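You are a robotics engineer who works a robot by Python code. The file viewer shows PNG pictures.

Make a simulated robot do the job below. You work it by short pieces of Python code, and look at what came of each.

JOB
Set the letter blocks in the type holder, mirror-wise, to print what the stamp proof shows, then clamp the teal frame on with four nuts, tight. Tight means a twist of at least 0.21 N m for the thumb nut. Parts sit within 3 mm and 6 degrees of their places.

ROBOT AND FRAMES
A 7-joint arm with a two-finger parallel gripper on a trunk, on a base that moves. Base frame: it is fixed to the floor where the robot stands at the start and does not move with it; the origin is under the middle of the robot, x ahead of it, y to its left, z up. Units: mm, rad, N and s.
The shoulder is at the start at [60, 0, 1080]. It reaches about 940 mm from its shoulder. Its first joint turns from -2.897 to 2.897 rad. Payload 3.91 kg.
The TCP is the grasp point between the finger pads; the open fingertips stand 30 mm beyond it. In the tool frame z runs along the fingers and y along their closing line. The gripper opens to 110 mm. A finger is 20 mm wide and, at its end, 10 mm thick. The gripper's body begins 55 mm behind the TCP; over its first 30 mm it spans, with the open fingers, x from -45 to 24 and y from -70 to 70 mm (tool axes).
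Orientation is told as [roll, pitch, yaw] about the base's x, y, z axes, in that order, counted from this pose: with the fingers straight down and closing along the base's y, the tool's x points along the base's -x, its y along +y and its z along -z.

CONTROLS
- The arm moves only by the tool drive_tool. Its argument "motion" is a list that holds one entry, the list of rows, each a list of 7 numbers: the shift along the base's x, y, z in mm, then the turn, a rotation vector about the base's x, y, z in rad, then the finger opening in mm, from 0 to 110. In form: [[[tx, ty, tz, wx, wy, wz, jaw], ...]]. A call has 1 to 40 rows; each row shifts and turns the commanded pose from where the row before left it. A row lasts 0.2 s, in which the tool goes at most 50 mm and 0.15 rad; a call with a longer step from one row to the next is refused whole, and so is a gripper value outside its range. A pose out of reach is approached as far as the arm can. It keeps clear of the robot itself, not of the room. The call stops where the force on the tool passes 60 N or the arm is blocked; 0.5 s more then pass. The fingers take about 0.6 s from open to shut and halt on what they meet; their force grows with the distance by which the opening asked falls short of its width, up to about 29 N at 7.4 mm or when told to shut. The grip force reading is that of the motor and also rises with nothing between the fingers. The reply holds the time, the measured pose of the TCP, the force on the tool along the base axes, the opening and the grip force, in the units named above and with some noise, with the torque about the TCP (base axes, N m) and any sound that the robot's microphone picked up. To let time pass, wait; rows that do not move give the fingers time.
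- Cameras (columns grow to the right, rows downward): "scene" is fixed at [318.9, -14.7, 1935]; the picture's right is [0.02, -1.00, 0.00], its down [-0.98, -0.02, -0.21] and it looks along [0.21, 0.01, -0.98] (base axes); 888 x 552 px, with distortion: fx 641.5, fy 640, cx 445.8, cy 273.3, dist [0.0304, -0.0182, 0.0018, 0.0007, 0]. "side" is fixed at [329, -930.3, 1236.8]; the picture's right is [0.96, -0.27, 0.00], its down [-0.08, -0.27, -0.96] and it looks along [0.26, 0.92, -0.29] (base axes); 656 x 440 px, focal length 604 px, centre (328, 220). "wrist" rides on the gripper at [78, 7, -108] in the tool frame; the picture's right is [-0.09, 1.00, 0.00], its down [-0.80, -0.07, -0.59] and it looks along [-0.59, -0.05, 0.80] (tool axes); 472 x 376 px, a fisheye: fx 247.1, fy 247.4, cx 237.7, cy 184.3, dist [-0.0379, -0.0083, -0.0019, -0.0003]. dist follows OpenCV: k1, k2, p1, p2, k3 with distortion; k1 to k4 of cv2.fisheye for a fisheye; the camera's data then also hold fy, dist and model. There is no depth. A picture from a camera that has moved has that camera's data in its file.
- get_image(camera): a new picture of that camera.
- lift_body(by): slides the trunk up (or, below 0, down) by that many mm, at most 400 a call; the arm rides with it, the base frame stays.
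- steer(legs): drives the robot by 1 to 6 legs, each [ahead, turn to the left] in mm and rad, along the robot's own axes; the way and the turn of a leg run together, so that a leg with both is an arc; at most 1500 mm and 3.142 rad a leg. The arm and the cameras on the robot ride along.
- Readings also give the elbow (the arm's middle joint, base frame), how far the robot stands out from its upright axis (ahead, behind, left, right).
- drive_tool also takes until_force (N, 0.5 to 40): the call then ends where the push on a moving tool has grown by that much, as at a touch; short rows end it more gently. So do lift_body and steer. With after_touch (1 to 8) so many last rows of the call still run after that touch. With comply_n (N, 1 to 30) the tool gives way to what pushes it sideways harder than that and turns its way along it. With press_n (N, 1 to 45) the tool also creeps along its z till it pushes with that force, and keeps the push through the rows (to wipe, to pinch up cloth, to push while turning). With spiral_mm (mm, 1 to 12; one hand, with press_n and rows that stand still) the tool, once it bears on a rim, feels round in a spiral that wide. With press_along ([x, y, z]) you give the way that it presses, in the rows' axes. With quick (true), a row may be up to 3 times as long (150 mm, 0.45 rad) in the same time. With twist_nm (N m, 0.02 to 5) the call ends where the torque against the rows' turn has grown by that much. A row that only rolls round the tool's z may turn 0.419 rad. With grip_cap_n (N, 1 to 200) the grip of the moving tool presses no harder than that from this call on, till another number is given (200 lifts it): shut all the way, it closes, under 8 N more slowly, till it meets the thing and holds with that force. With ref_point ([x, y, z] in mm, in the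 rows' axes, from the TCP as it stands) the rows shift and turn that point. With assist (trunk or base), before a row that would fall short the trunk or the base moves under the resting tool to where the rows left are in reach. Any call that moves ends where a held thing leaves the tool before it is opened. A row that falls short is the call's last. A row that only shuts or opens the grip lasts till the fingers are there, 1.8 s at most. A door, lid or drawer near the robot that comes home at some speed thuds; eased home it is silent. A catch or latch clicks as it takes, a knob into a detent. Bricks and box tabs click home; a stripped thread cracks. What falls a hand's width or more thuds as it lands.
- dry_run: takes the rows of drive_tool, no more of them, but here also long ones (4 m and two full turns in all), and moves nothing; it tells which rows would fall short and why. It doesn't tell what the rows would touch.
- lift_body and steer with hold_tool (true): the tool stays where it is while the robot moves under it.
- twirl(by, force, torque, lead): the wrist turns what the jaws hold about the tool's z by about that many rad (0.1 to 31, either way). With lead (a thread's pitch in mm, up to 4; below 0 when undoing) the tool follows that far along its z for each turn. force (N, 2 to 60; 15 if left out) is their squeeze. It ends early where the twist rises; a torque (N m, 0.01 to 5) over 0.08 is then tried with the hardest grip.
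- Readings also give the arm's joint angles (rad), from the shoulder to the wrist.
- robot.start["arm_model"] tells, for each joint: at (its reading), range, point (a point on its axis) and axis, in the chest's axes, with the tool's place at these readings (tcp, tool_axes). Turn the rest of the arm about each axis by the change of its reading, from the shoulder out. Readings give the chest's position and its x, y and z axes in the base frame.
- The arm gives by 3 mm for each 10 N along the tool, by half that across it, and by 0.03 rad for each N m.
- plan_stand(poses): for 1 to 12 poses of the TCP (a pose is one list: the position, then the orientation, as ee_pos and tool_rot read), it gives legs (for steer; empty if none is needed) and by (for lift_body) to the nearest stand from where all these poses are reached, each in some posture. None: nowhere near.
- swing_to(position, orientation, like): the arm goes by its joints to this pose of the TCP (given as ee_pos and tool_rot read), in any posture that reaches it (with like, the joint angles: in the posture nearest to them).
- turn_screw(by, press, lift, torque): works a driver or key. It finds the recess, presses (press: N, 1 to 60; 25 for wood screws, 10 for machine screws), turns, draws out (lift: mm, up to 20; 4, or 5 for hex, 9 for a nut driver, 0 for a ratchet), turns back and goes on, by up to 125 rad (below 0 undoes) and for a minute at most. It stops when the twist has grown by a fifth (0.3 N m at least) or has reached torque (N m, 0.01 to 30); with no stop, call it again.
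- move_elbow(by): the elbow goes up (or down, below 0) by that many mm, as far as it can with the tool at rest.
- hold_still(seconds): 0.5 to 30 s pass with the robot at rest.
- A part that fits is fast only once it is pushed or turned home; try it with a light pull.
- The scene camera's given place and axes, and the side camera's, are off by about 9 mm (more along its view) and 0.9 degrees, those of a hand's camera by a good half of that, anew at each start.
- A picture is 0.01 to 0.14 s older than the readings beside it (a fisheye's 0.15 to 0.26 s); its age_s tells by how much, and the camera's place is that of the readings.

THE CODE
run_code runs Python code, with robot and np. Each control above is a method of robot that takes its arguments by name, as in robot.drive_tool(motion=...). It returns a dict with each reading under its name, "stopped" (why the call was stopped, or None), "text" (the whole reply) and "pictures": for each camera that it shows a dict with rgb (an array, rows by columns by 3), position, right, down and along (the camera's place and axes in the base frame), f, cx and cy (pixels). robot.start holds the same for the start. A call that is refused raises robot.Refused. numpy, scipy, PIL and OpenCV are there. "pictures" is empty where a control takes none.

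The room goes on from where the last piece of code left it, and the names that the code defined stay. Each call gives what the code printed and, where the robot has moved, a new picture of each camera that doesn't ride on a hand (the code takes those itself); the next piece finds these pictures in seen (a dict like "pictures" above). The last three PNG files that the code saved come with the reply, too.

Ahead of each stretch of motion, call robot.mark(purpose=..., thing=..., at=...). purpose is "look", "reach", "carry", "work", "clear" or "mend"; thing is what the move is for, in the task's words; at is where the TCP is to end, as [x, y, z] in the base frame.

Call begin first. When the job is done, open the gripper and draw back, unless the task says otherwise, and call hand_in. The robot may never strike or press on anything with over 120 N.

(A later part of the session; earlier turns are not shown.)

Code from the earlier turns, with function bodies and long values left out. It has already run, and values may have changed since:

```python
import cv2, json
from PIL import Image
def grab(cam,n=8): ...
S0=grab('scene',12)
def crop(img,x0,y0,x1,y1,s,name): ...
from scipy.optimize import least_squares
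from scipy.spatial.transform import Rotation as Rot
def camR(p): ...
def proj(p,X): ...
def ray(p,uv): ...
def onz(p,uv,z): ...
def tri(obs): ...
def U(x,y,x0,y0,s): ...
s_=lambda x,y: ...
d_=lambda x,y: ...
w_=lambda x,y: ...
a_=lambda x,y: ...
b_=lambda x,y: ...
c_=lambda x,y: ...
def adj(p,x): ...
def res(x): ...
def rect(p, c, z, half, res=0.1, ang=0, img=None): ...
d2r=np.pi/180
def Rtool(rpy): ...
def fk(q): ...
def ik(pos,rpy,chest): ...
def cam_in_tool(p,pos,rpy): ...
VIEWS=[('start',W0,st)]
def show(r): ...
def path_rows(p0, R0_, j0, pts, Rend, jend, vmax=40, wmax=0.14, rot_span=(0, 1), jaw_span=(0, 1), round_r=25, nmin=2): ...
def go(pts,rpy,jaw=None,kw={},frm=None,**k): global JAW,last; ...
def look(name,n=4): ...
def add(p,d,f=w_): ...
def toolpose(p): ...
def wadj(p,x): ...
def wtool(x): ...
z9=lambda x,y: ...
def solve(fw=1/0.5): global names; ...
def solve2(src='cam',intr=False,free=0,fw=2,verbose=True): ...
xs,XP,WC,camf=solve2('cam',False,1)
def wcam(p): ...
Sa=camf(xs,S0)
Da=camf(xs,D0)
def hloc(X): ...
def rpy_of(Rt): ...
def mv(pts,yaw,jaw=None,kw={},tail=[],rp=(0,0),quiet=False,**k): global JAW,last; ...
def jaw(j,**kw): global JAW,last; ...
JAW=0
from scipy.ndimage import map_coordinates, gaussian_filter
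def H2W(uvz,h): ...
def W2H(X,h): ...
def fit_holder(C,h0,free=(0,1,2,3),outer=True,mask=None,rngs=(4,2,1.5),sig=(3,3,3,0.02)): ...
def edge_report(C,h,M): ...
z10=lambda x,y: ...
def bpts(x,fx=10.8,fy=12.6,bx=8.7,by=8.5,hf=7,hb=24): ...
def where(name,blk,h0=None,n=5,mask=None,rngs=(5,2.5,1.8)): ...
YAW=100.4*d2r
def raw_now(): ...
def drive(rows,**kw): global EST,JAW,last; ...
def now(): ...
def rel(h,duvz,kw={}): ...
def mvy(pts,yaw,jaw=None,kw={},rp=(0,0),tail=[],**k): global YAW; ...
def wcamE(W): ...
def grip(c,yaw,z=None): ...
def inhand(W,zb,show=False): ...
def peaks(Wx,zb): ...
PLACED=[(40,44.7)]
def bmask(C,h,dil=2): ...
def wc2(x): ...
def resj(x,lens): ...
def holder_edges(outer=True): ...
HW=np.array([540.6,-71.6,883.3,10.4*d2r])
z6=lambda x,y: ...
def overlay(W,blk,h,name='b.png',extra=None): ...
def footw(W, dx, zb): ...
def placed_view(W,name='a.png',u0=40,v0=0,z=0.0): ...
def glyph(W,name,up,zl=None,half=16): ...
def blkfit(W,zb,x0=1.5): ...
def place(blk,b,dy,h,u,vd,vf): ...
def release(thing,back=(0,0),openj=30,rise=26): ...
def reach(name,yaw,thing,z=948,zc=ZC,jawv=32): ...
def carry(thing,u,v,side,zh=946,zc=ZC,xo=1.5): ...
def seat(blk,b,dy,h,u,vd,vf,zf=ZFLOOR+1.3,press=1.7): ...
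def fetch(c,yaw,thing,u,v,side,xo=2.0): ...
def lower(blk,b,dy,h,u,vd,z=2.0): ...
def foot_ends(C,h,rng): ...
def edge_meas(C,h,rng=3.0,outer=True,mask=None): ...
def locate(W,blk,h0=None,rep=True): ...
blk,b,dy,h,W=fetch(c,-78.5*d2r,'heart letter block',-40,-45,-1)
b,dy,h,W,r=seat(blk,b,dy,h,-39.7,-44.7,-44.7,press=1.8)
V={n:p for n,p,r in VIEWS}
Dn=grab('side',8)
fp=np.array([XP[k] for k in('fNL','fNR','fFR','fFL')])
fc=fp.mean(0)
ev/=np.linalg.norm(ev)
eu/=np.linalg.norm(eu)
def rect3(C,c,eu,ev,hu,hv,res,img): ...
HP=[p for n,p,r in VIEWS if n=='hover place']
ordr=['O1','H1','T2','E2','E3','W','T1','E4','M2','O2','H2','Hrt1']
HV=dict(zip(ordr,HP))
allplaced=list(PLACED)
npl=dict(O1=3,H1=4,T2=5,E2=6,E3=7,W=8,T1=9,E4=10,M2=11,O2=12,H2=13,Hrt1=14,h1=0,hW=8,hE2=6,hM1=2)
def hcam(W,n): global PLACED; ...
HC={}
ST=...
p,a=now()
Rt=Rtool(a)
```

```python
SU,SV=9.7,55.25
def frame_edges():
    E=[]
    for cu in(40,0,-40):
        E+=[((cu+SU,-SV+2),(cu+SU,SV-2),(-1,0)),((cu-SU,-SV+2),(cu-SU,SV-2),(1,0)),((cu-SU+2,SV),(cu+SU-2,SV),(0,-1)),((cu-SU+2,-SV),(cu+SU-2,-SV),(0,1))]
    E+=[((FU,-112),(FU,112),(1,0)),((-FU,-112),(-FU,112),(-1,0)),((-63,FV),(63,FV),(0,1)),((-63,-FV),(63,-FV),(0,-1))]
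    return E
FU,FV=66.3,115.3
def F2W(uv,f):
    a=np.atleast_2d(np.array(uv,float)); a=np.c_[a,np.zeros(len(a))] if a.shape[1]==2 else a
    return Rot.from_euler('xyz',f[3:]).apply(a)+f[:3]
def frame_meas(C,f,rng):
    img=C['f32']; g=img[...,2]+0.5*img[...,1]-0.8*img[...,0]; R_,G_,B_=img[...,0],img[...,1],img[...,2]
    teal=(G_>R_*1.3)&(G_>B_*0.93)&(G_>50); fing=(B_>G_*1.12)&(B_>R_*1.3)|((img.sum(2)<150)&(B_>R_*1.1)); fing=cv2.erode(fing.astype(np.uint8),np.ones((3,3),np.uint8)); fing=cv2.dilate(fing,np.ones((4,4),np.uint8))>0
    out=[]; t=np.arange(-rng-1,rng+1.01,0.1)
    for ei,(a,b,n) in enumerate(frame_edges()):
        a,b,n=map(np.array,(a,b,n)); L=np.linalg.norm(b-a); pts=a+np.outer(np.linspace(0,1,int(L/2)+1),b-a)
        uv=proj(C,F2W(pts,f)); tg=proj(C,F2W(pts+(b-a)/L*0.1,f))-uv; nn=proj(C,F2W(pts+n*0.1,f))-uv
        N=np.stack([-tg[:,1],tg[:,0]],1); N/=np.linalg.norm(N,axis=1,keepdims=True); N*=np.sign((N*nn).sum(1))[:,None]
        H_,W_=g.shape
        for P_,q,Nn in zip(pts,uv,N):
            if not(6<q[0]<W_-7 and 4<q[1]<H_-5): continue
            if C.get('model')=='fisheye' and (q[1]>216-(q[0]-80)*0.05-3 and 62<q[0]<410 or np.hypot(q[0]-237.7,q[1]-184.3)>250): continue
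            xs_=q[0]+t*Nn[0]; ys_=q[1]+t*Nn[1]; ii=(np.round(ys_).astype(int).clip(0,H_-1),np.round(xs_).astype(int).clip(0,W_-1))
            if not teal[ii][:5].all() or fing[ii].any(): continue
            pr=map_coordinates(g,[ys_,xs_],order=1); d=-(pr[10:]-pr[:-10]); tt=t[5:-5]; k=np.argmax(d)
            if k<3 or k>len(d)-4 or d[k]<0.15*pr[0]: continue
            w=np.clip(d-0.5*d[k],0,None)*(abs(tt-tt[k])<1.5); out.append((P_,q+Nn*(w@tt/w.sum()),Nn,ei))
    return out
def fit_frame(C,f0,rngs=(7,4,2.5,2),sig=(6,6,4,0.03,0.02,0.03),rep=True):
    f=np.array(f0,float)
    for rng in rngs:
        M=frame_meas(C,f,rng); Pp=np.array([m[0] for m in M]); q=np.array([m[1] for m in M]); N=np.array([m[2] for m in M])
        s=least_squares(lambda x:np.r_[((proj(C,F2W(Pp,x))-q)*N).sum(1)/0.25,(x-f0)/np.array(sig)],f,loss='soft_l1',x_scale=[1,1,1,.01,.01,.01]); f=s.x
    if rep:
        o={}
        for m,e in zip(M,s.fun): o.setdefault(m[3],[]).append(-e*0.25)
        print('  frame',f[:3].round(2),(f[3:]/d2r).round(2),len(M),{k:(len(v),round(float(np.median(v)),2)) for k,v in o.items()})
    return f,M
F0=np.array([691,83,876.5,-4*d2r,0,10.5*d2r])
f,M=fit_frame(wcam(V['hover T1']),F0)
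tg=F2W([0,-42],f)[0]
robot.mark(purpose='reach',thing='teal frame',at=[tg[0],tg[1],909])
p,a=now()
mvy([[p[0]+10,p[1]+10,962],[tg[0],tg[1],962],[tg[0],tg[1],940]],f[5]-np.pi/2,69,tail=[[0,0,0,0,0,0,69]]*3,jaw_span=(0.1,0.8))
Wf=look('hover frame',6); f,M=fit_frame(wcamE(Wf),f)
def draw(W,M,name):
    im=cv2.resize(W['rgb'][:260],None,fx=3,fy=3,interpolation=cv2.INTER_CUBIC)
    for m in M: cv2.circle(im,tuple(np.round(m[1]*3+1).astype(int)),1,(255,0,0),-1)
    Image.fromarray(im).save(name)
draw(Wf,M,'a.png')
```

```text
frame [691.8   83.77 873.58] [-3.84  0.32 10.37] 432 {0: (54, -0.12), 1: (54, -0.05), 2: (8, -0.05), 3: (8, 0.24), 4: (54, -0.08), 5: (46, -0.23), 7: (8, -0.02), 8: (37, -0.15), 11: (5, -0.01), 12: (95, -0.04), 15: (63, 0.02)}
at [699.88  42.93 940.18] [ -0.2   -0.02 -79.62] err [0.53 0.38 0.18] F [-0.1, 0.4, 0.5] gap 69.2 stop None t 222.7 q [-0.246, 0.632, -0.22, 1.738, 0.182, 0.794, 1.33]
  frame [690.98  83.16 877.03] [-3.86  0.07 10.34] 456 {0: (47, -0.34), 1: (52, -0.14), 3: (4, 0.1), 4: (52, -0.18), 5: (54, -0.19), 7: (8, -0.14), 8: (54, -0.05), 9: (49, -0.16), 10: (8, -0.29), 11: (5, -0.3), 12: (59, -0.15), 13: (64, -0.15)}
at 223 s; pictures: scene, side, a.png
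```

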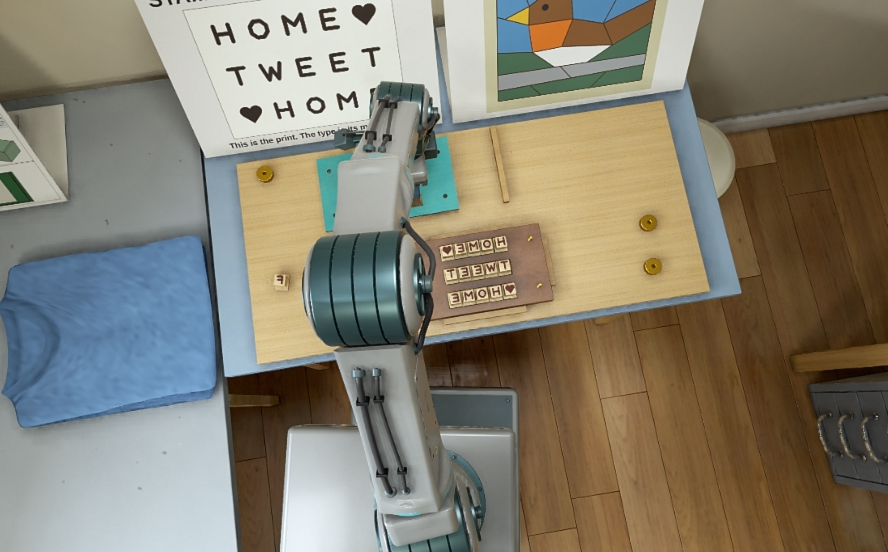

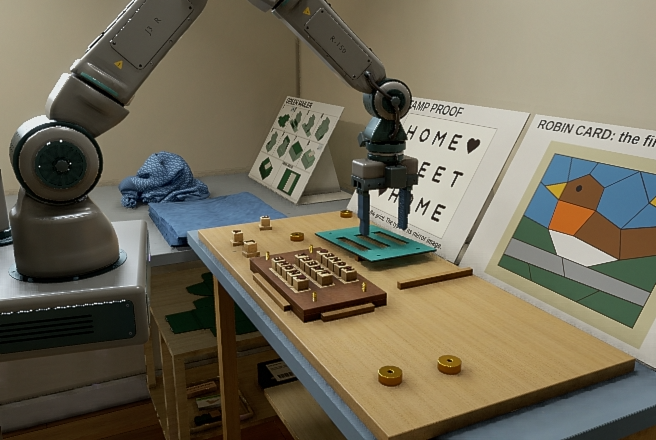

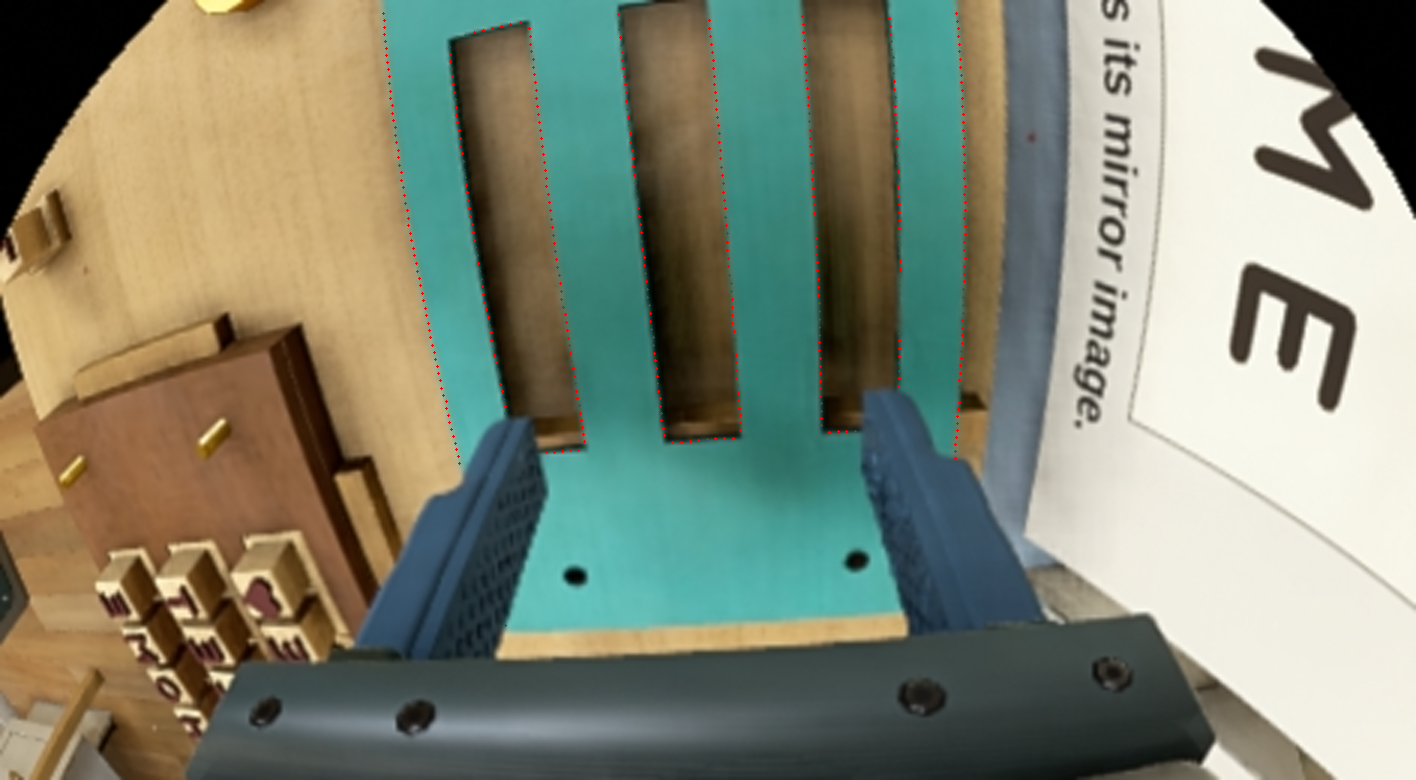

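```python
tg=F2W([0.3,-40],f)[0]; p,a=now()
r=mvy([[tg[0],tg[1],922],[tg[0],tg[1],908.8]],f[5]-np.pi/2,vmax=6,kw=dict(until_force=3),round_r=6,tail=[[0,0,0,0,0,0,69]])
Wf2=look('frame open',4); f2,M=fit_frame(wcamE(Wf2),f)
if not r['stopped']:
    r=drive([[0,0,0,0,0,0,0]]+[[0,0,0,0,0,0,0]]*2); show(r); print(r.get('mean force'))
Wf3=look('frame gripped',4); f3,M=fit_frame(wcamE(Wf3),f); draw(Wf3,M,'a.png')
Dn=grab('side',4); crop(Dn['rgb'],305,205,445,275,10,'b.png')
```

```text
at [698.44  43.61 908.76] [ -0.13  -0.08 -79.62] err [-0.   -0.34 -0.04] F [0.2, 0.5, 0.6] gap 69.2 stop None t 224.6 q [-0.237, 0.679, -0.208, 1.763, 0.197, 0.723, 1.314]
  frame [692.51  84.6  875.33] [-4.01  0.18 10.3 ] 411 {0: (45, -0.35), 1: (39, -0.14), 3: (1, -0.25), 4: (51, -0.26), 5: (50, -0.23), 7: (8, -0.12), 8: (53, -0.03), 9: (43, -0.21), 10: (6, -0.18), 11: (1, 0.07), 12: (57, -0.17), 13: (57, -0.17)}
{'stopped': None, 'clock': 225.6, 'ee_pos': [698.8, 42.6, 908.5], 'tool_rot': [-0.002, -0.001, -1.39], 'contact_force': [-0.2, 1.3, 0.5], 'ft_torque': [0.06, 0.04, 0.0], 'finger_gap': 59.1, 'grip_force': 29.1}
[-0.16, -0.37, 0.03]
  frame [690.7   84.57 877.07] [-4.06  0.15  9.94] 411 {0: (47, -0.37), 1: (37, -0.13), 4: (50, -0.21), 5: (50, -0.23), 7: (8, -0.14), 8: (43, -0.05), 9: (48, -0.18), 10: (6, -0.14), 12: (60, -0.17), 13: (62, -0.15)}
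at 226 s; pictures: scene, side, a.png, b.png
```

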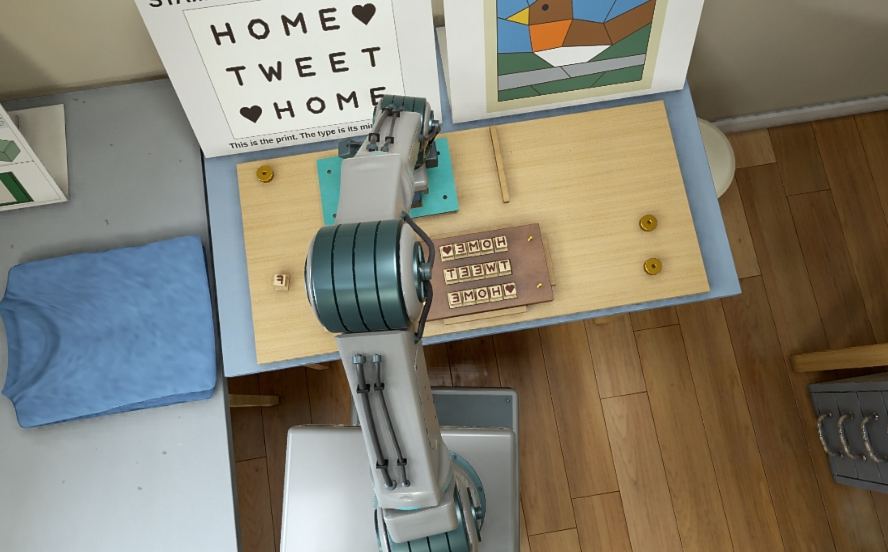

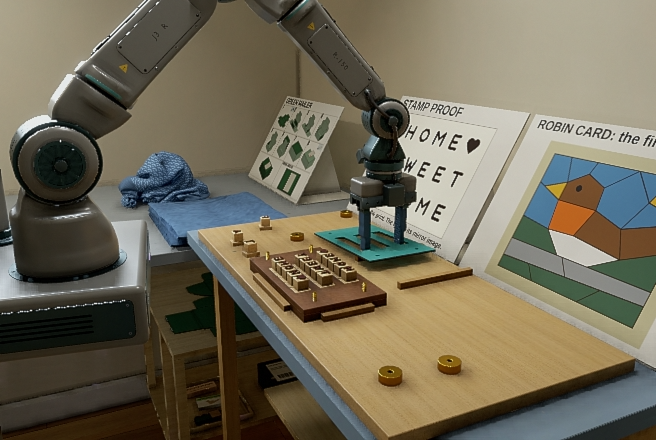

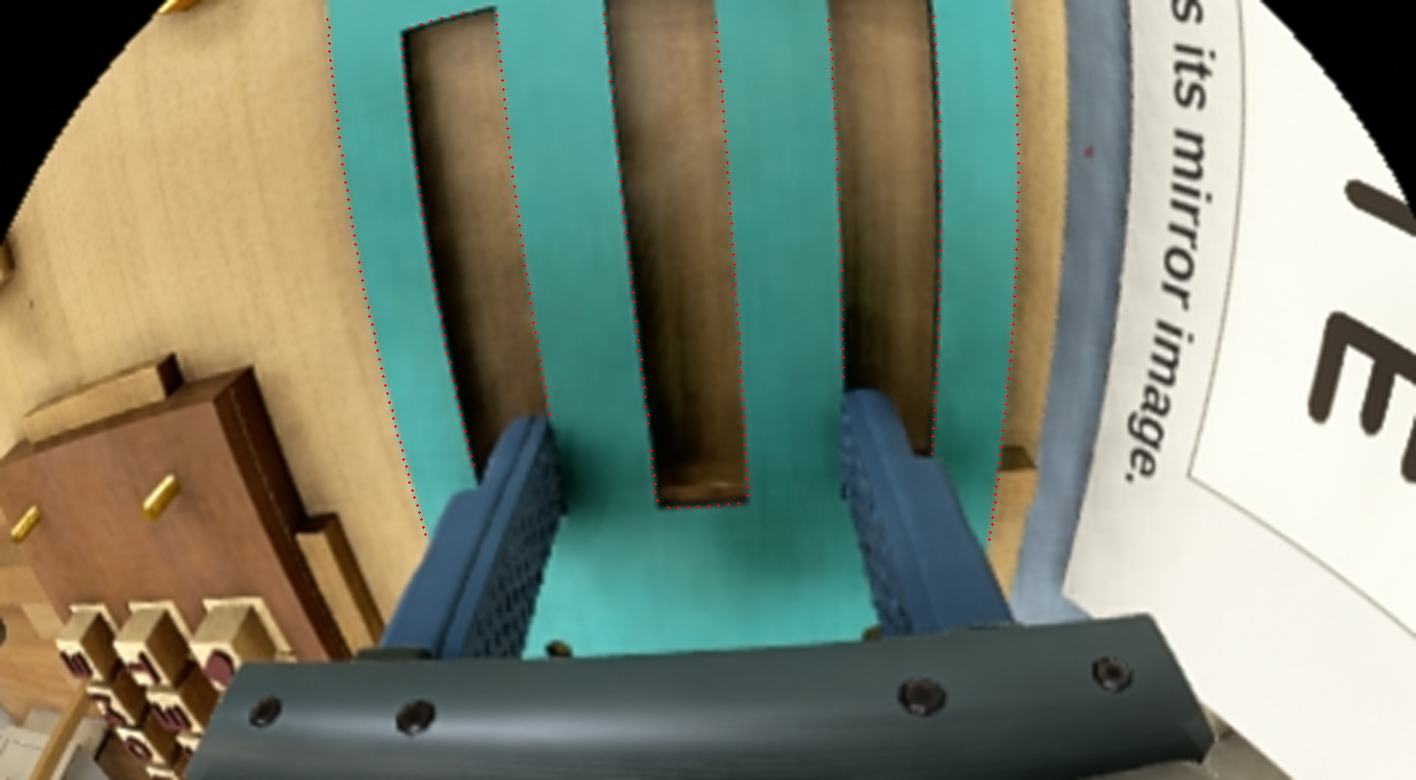

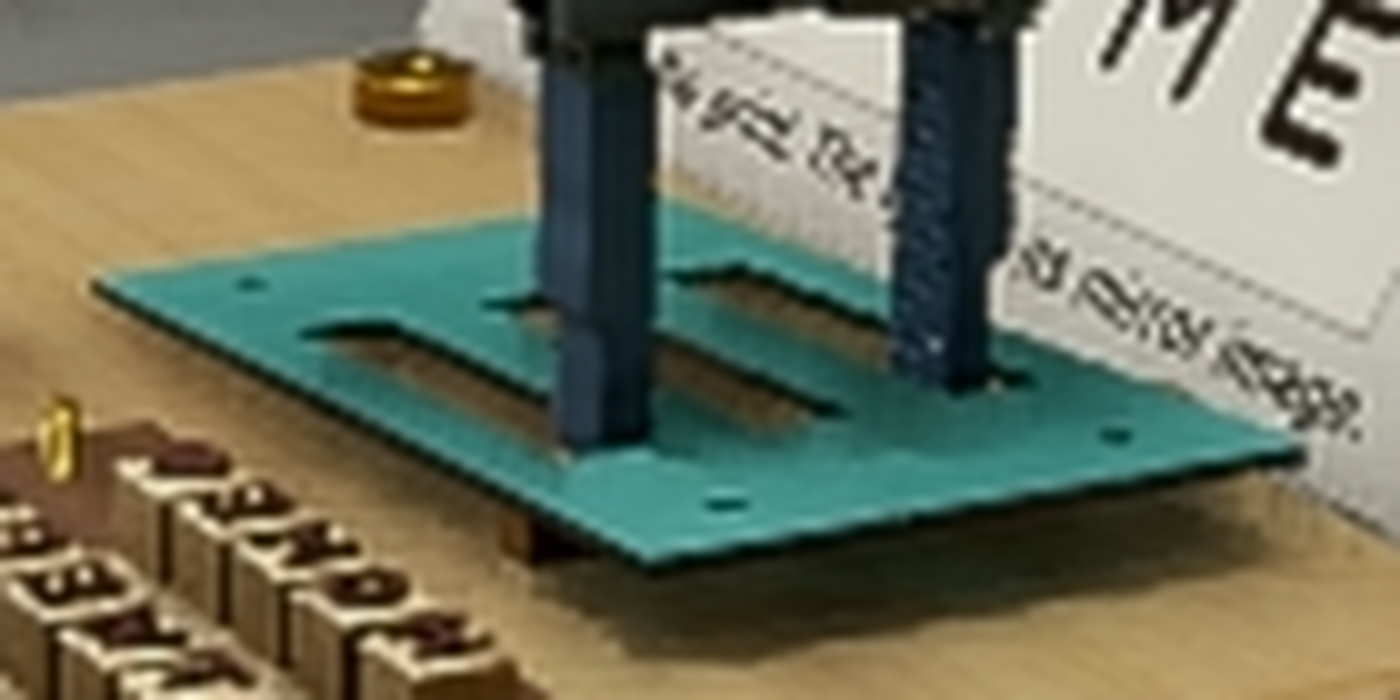

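```python
import inspect
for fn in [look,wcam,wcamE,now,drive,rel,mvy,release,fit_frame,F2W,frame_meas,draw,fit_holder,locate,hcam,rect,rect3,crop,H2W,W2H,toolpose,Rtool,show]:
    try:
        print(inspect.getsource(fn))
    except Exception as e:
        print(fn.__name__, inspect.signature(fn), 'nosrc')
print(now(), JAW, YAW)
print(XP)
print(list(VIEWS.keys()))
```

```text
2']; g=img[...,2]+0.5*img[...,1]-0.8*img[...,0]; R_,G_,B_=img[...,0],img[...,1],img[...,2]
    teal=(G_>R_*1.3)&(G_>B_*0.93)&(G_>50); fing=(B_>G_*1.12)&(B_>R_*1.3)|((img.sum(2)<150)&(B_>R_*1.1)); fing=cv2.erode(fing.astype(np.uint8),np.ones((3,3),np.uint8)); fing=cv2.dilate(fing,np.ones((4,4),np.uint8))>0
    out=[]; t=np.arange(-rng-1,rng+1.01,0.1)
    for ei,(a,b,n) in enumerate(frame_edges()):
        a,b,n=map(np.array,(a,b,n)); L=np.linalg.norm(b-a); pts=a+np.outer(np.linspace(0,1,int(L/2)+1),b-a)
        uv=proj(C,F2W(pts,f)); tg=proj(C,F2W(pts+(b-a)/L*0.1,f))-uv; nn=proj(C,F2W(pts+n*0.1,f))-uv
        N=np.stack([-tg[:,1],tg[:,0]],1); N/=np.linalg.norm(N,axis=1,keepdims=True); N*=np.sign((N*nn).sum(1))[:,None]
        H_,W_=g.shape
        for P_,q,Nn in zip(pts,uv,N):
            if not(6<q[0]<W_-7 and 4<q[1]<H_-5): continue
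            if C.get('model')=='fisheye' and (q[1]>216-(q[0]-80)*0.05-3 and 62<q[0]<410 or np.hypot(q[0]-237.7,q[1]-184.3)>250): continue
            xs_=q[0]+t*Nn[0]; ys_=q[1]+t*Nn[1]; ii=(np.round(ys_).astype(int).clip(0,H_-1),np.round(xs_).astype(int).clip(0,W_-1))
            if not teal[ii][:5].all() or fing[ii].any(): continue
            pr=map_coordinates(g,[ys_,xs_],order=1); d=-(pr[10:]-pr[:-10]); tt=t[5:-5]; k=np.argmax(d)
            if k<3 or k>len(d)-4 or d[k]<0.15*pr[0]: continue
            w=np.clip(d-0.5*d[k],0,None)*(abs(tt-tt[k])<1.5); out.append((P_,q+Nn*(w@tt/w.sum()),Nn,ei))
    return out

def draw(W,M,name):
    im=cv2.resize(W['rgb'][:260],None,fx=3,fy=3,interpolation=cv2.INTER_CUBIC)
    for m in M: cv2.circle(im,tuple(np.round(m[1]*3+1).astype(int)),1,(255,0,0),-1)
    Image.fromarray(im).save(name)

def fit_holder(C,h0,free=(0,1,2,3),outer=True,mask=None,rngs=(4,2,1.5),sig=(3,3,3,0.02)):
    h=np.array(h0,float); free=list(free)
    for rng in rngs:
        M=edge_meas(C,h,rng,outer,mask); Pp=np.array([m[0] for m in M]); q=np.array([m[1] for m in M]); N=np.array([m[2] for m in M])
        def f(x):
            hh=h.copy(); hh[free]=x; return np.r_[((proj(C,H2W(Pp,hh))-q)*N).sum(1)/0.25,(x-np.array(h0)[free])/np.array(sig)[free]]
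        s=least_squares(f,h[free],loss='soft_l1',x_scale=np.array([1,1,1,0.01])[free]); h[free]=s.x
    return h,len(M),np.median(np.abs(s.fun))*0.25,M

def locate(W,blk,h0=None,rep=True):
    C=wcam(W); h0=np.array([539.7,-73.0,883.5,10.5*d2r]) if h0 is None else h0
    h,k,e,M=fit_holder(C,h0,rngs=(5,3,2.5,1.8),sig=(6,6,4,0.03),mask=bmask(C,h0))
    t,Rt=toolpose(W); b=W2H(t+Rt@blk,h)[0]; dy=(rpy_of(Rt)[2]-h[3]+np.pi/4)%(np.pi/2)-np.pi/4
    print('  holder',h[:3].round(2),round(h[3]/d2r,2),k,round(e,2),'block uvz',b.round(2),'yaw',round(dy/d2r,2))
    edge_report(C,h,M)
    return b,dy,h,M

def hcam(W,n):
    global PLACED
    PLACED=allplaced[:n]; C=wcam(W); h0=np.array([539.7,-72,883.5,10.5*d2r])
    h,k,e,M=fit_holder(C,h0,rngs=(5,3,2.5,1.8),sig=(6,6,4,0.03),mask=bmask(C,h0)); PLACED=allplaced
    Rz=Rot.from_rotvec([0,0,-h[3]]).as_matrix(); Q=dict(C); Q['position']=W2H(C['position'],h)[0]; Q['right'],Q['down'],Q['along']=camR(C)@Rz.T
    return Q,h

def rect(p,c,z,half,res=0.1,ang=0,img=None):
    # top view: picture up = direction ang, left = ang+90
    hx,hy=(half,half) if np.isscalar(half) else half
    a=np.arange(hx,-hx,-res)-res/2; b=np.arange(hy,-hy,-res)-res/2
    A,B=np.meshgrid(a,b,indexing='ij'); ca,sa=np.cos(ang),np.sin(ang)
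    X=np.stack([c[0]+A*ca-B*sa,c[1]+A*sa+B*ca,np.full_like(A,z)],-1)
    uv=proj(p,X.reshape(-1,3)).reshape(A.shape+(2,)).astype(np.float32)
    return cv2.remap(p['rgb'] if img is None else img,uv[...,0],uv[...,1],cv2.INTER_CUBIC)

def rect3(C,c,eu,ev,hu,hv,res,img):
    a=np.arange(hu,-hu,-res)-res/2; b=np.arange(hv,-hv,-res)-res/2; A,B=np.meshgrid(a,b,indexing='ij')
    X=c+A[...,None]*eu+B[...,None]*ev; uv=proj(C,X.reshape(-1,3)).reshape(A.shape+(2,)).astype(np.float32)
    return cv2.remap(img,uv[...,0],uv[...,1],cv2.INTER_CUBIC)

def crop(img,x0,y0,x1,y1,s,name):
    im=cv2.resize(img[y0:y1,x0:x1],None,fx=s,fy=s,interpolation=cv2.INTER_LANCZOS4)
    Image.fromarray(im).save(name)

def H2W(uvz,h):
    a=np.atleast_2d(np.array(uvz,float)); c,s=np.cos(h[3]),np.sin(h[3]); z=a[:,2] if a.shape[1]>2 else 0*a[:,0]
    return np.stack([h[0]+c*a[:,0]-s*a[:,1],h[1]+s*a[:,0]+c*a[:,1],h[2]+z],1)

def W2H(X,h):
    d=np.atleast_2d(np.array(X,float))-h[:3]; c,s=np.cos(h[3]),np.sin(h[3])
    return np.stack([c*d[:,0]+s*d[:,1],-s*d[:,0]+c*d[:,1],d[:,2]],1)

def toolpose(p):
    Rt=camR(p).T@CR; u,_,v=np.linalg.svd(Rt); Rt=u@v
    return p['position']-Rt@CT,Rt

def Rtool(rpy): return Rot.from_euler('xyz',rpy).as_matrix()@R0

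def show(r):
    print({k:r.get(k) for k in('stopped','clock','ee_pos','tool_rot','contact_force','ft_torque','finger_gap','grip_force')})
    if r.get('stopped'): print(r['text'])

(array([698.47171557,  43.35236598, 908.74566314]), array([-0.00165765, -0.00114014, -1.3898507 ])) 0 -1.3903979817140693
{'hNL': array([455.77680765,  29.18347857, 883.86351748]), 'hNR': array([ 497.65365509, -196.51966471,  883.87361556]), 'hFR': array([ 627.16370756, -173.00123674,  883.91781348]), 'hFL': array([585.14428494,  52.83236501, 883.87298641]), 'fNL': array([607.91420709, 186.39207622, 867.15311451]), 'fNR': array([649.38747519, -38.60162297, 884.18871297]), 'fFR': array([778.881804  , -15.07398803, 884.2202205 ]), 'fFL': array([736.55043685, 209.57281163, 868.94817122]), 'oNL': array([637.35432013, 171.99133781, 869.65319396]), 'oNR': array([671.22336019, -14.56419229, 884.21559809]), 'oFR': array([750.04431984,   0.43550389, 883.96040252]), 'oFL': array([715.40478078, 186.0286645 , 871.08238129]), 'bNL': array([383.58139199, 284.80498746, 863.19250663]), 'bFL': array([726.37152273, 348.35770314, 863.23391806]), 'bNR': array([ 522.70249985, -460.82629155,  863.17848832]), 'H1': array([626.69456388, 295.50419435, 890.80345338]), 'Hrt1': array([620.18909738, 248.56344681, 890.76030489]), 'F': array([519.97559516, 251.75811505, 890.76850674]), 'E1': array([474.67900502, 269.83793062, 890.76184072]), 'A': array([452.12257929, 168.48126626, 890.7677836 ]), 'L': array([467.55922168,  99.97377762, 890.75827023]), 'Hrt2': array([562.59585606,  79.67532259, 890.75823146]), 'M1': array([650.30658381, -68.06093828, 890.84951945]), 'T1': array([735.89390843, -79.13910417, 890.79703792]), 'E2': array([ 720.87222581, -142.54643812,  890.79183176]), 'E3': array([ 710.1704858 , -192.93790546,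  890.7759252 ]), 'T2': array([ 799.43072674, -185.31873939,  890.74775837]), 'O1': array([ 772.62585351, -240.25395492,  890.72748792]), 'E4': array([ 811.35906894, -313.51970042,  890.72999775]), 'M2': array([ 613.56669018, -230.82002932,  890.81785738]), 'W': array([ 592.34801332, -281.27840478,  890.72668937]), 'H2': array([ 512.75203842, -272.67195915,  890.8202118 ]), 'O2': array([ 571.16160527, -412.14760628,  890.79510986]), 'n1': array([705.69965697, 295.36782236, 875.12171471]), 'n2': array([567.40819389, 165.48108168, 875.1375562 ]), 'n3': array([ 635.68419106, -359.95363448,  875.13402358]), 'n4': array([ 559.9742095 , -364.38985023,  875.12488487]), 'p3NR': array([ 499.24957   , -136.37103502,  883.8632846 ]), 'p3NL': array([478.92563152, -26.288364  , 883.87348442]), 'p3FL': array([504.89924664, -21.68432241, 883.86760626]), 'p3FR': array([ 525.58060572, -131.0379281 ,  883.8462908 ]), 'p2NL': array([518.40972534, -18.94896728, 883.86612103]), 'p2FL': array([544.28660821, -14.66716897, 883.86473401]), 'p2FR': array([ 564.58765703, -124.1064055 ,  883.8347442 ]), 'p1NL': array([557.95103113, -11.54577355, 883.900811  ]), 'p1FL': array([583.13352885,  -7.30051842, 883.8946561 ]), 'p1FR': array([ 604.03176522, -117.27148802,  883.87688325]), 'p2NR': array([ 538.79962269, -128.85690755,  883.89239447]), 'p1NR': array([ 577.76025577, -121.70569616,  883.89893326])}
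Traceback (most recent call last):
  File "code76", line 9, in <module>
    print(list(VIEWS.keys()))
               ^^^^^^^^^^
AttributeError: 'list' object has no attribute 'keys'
at 226 s; pictures: none, as the robot has not moved
```

```python
print(f3, type(HC), list(HC.keys()))
S=grab('scene',3); D=grab('side',3)
crop(S['rgb'],200,50,800,400,2,'s.png'); crop(D['rgb'],200,100,656,400,3,'d.png'); crop(Wf3['rgb'],0,0,472,376,2,'w.png')
```

```text
[690.70204886  84.57108794 877.07038278  -0.07086942   0.00263413   0.17354932] <class 'dict'> ['O1', 'H1', 'T2', 'E2', 'E3', 'W', 'T1', 'E4', 'M2', 'O2', 'H2', 'Hrt1', 'h1', 'hW', 'hE2', 'hM1']
at 226 s; pictures: s.png, d.png, w.png
```

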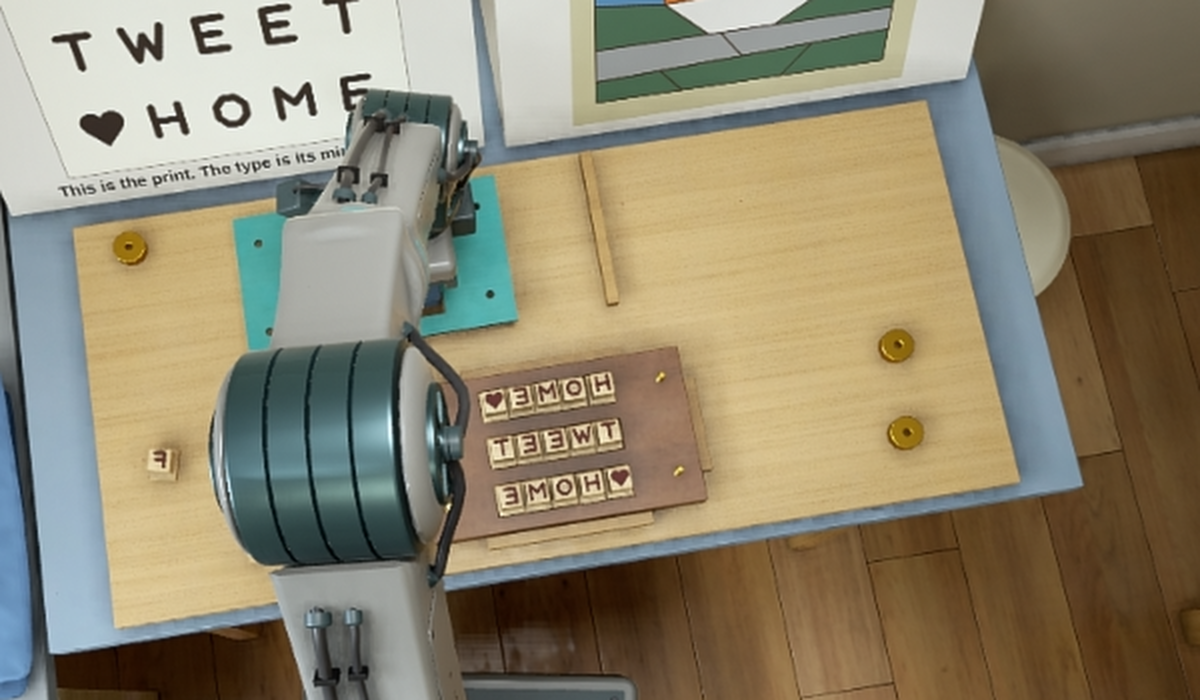

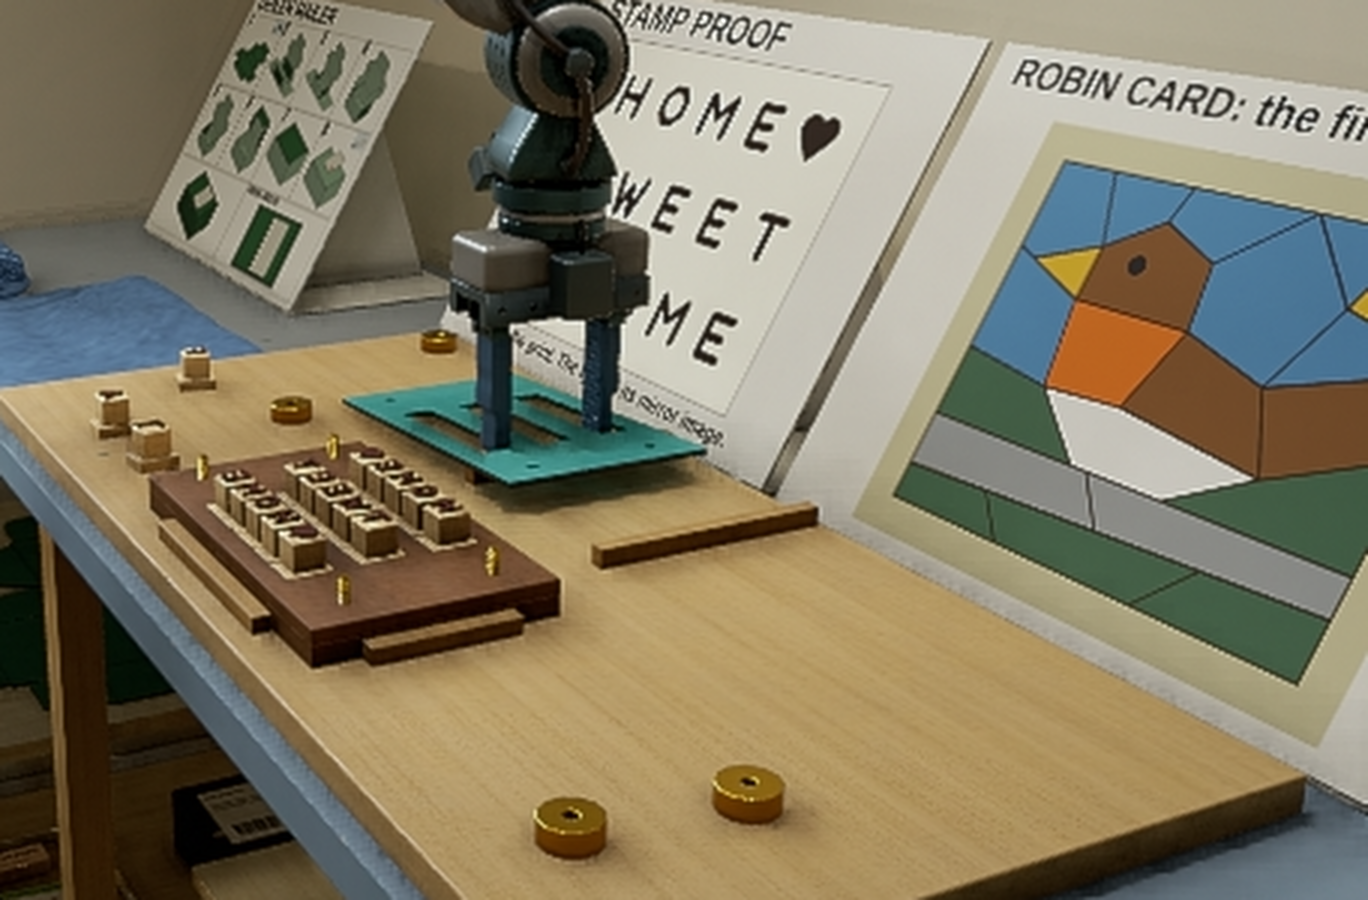

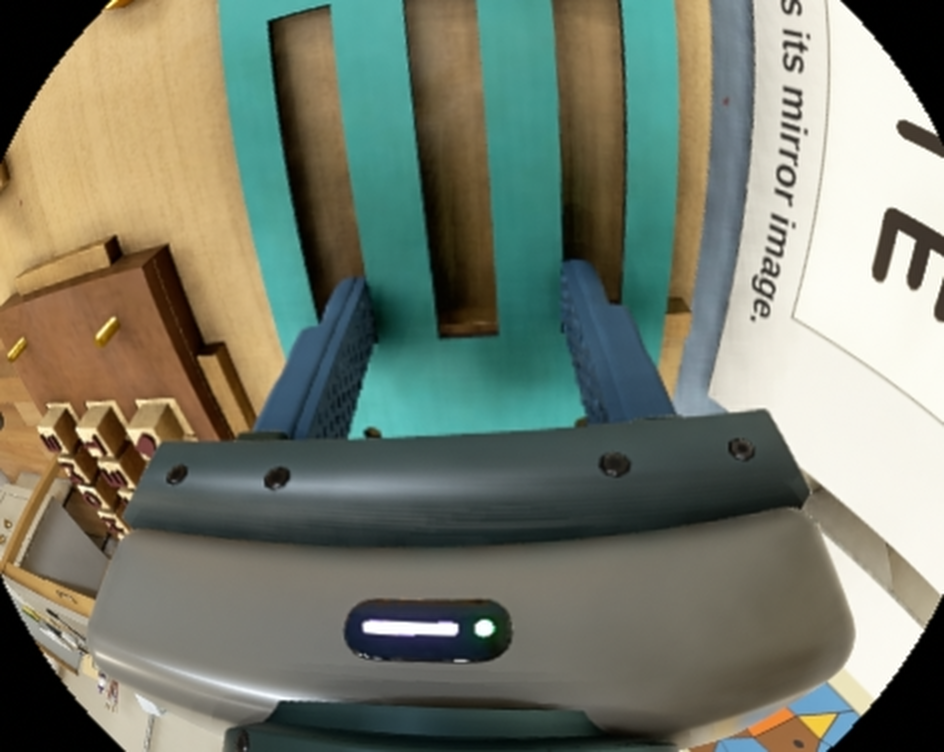

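```python
robot.mark(purpose='carry',thing='teal frame',at=[547,-112,937])
def frame_in_tool(W,f):
    t,Rt=toolpose(W); Rf=Rot.from_euler('xyz',f[3:]).as_matrix(); return Rt.T@(f[:3]-t),Rt.T@Rf
def frame_from_tool(t,Rt,g):
    return np.r_[t+Rt@g[0],Rot.from_matrix(Rt@g[1]).as_euler('xyz')]
g3=frame_in_tool(Wf3,f3); print(g3[0])
r=rel(HW,[[0,0,3],[0,0,7],[0,0,12],[0,0,14],[0,0,10],[0,0,4],[0,0,0],[0,0,0],[0,0,0]])
print(r['text'])
Wf4=look('f4',4); f4,M=fit_frame(wcam(Wf4),frame_from_tool(*toolpose(Wf4),g3)); g4=frame_in_tool(Wf4,f4); print(g4[0]); draw(Wf4,M,'w.png')
D=grab('side',3); crop(D['rgb'],200,100,500,350,4,'d.png')
```

```text
[43.29121641  0.11973497 31.78345701]
  tcp(uvz) [175.92  84.58  75.32] [ -0.09  -0.02 -79.6 ] Fuvz [-0.1 -0.2 -0.8] gap 59.1 stop  t 227.5
clock: 227.5
ee_pos: [697.9, 44.0, 957.6]
tool_rot: [-0.002, -0.001, -1.39]
contact_force: [0.3, 0.4, -0.3]
mean force: [-0.01, -0.24, -0.8]
ft_torque: [-0.04, 0.01, -0.01]
finger_gap: 59.1
grip_force: 29.0
joint angles: [-0.257, 0.593, -0.23, 1.745, 0.175, 0.826, 1.333]
elbow: [415.3, 52.2, 1375.3]
joints allow a turn about the tool's z of: [2.269, -5.236]
trunk travel left (down, up): [-525.0, 85.0]
robot x, y, heading: [115.6, 0.6, -0.002]
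stands out: [639.0, 250.0, 258.0, 258.0]
chest position: [118.8, 0.2, 1078.2]
chest axes: [[1.0, 0.0, -0.0001], [0.0, 1.0, -0.0001], [0.0001, 0.0001, 1.0]]
  frame [689.97  84.2  927.29] [-4.2  -0.17 10.12] 378 {0: (47, -0.21), 1: (39, -0.19), 4: (50, -0.3), 5: (51, -0.36), 7: (8, -0.16), 8: (43, -0.31), 9: (50, -0.27), 10: (5, -0.22), 12: (23, -0.37), 13: (62, -0.23)}
[42.26170588 -0.24774676 31.31209026]
at 228 s; pictures: scene, side, w.png, d.png
```

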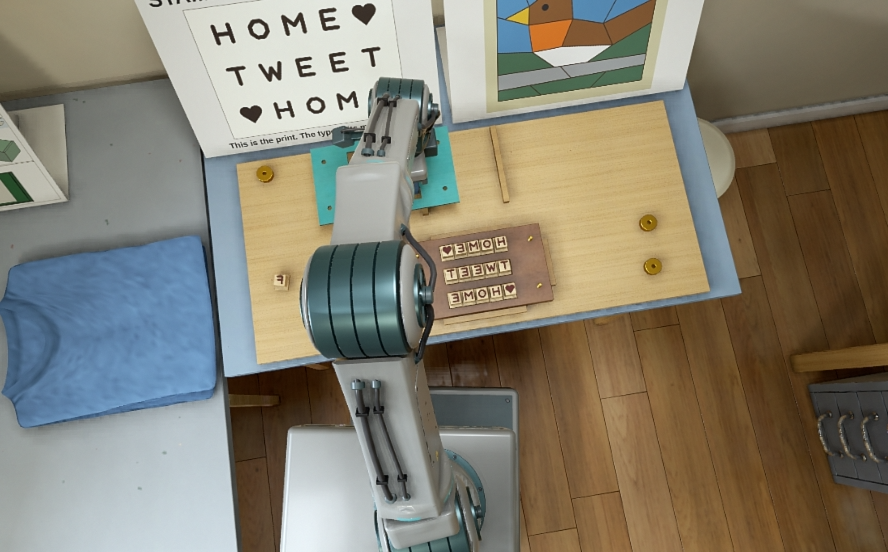

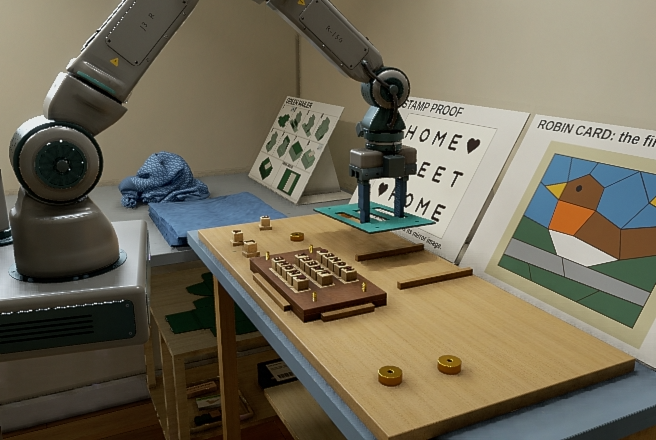

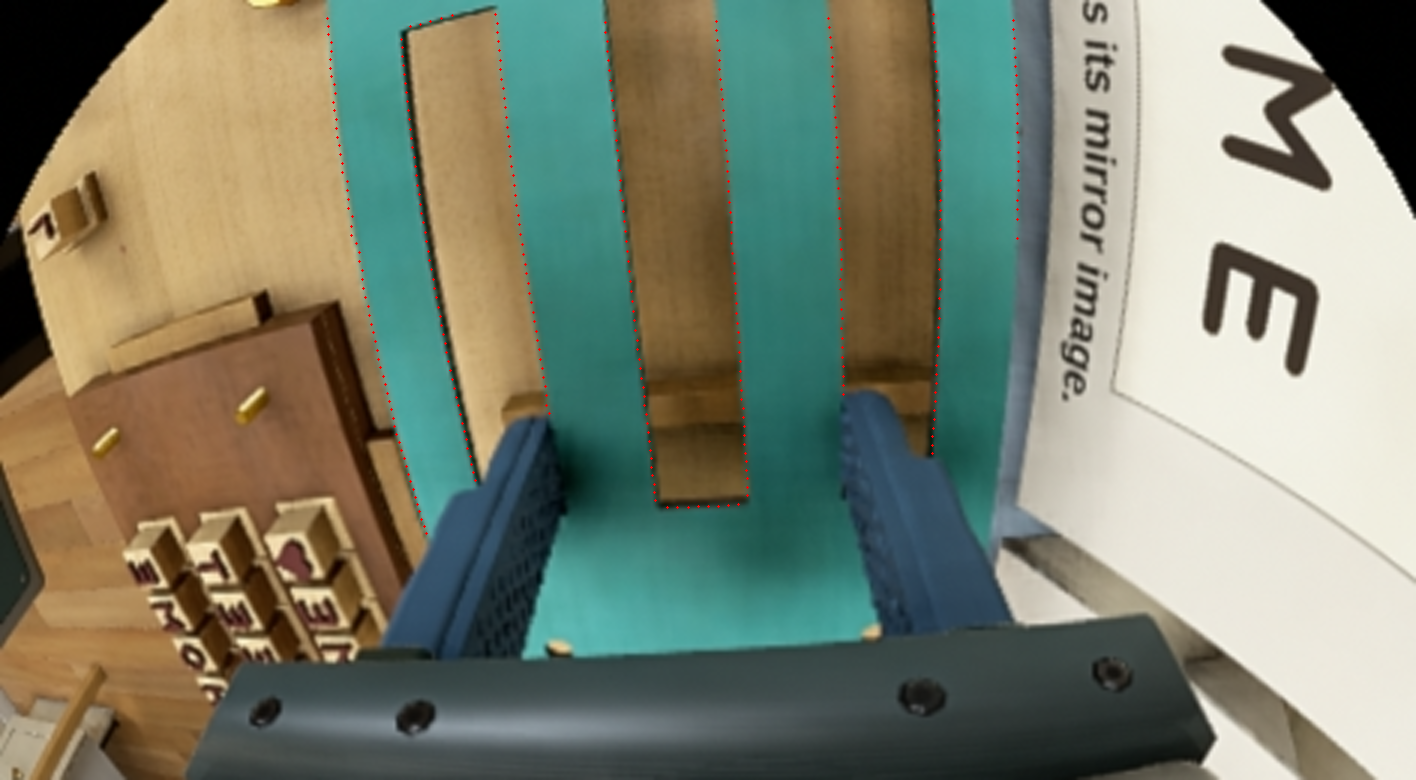

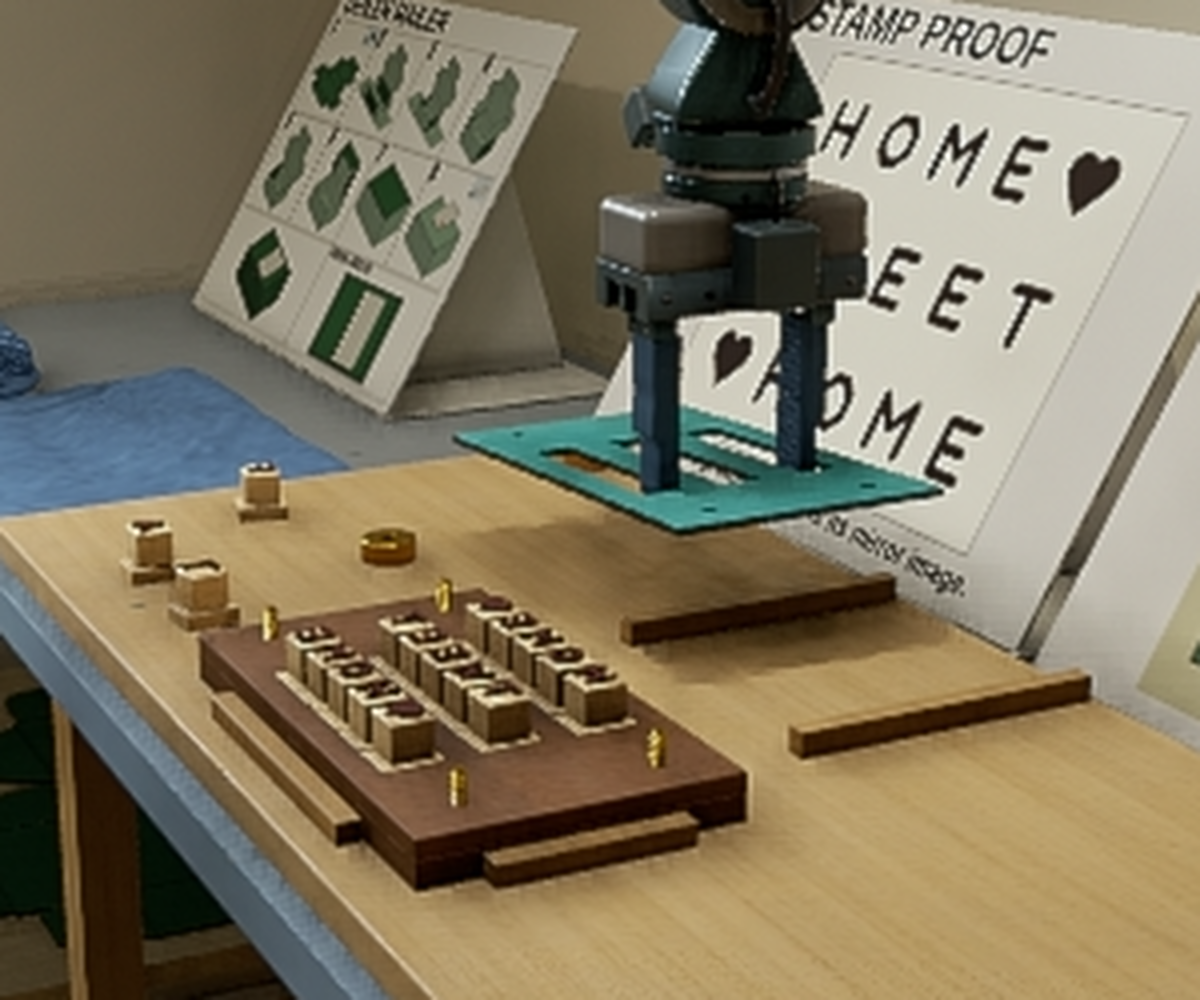

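```python
p,a=now(); t,Rt=toolpose(Wf4)
off=f4[:3]-t; print(off)
dy=(10.45*d2r-f4[5])*0.7
off2=Rot.from_rotvec([0,0,dy]).apply(off)
tgt=np.array([539.3-off2[0],-72.6-off2[1],948.0]); print(tgt,dy/d2r)
mid=tgt+np.array([12,12,10.])
r=mvy([mid,tgt],YAW+dy,tail=[[0,0,0,0,0,0,0]]*3,vmax=32)
print(r['mean force'])
Wf5=look('f5',6); f5,M=fit_frame(wcam(Wf5),frame_from_tool(*toolpose(Wf5),g4)); g5=frame_in_tool(Wf5,f5); print(g5[0]); draw(Wf5,[],'w.png')
D5=grab('side',6); crop(D5['rgb'],220,170,420,340,6,'d.png')
S5=grab('scene',6); crop(S5['rgb'],380,180,600,350,5,'s.png')
```

```text
[ -7.94228821  41.51553624 -31.30400082]
[ 547.40857929 -114.08337779  948.        ] 0.22958768478368932
at [ 546.89 -114.44  948.62] [ -0.1   -0.01 -79.64] err [-0.52 -0.36  0.62] F [-0.5, 0.3, 0.1] gap 59.1 stop None t 230.0 q [0.047, 0.351, -0.29, 2.22, 0.175, 0.592, 0.925]
[-0.27, -0.1, -0.73]
  frame [538.31 -73.43 917.88] [-3.76  0.31  9.9 ] 398 {0: (46, -0.19), 1: (37, -0.13), 4: (48, -0.19), 5: (52, -0.14), 7: (8, -0.14), 8: (42, 0.08), 9: (49, -0.09), 10: (6, -0.16), 12: (60, -0.13), 13: (50, -0.13)}
[41.77945774 -0.18073223 31.6155434 ]
at 230 s; pictures: scene, side, w.png, d.png, s.png
```

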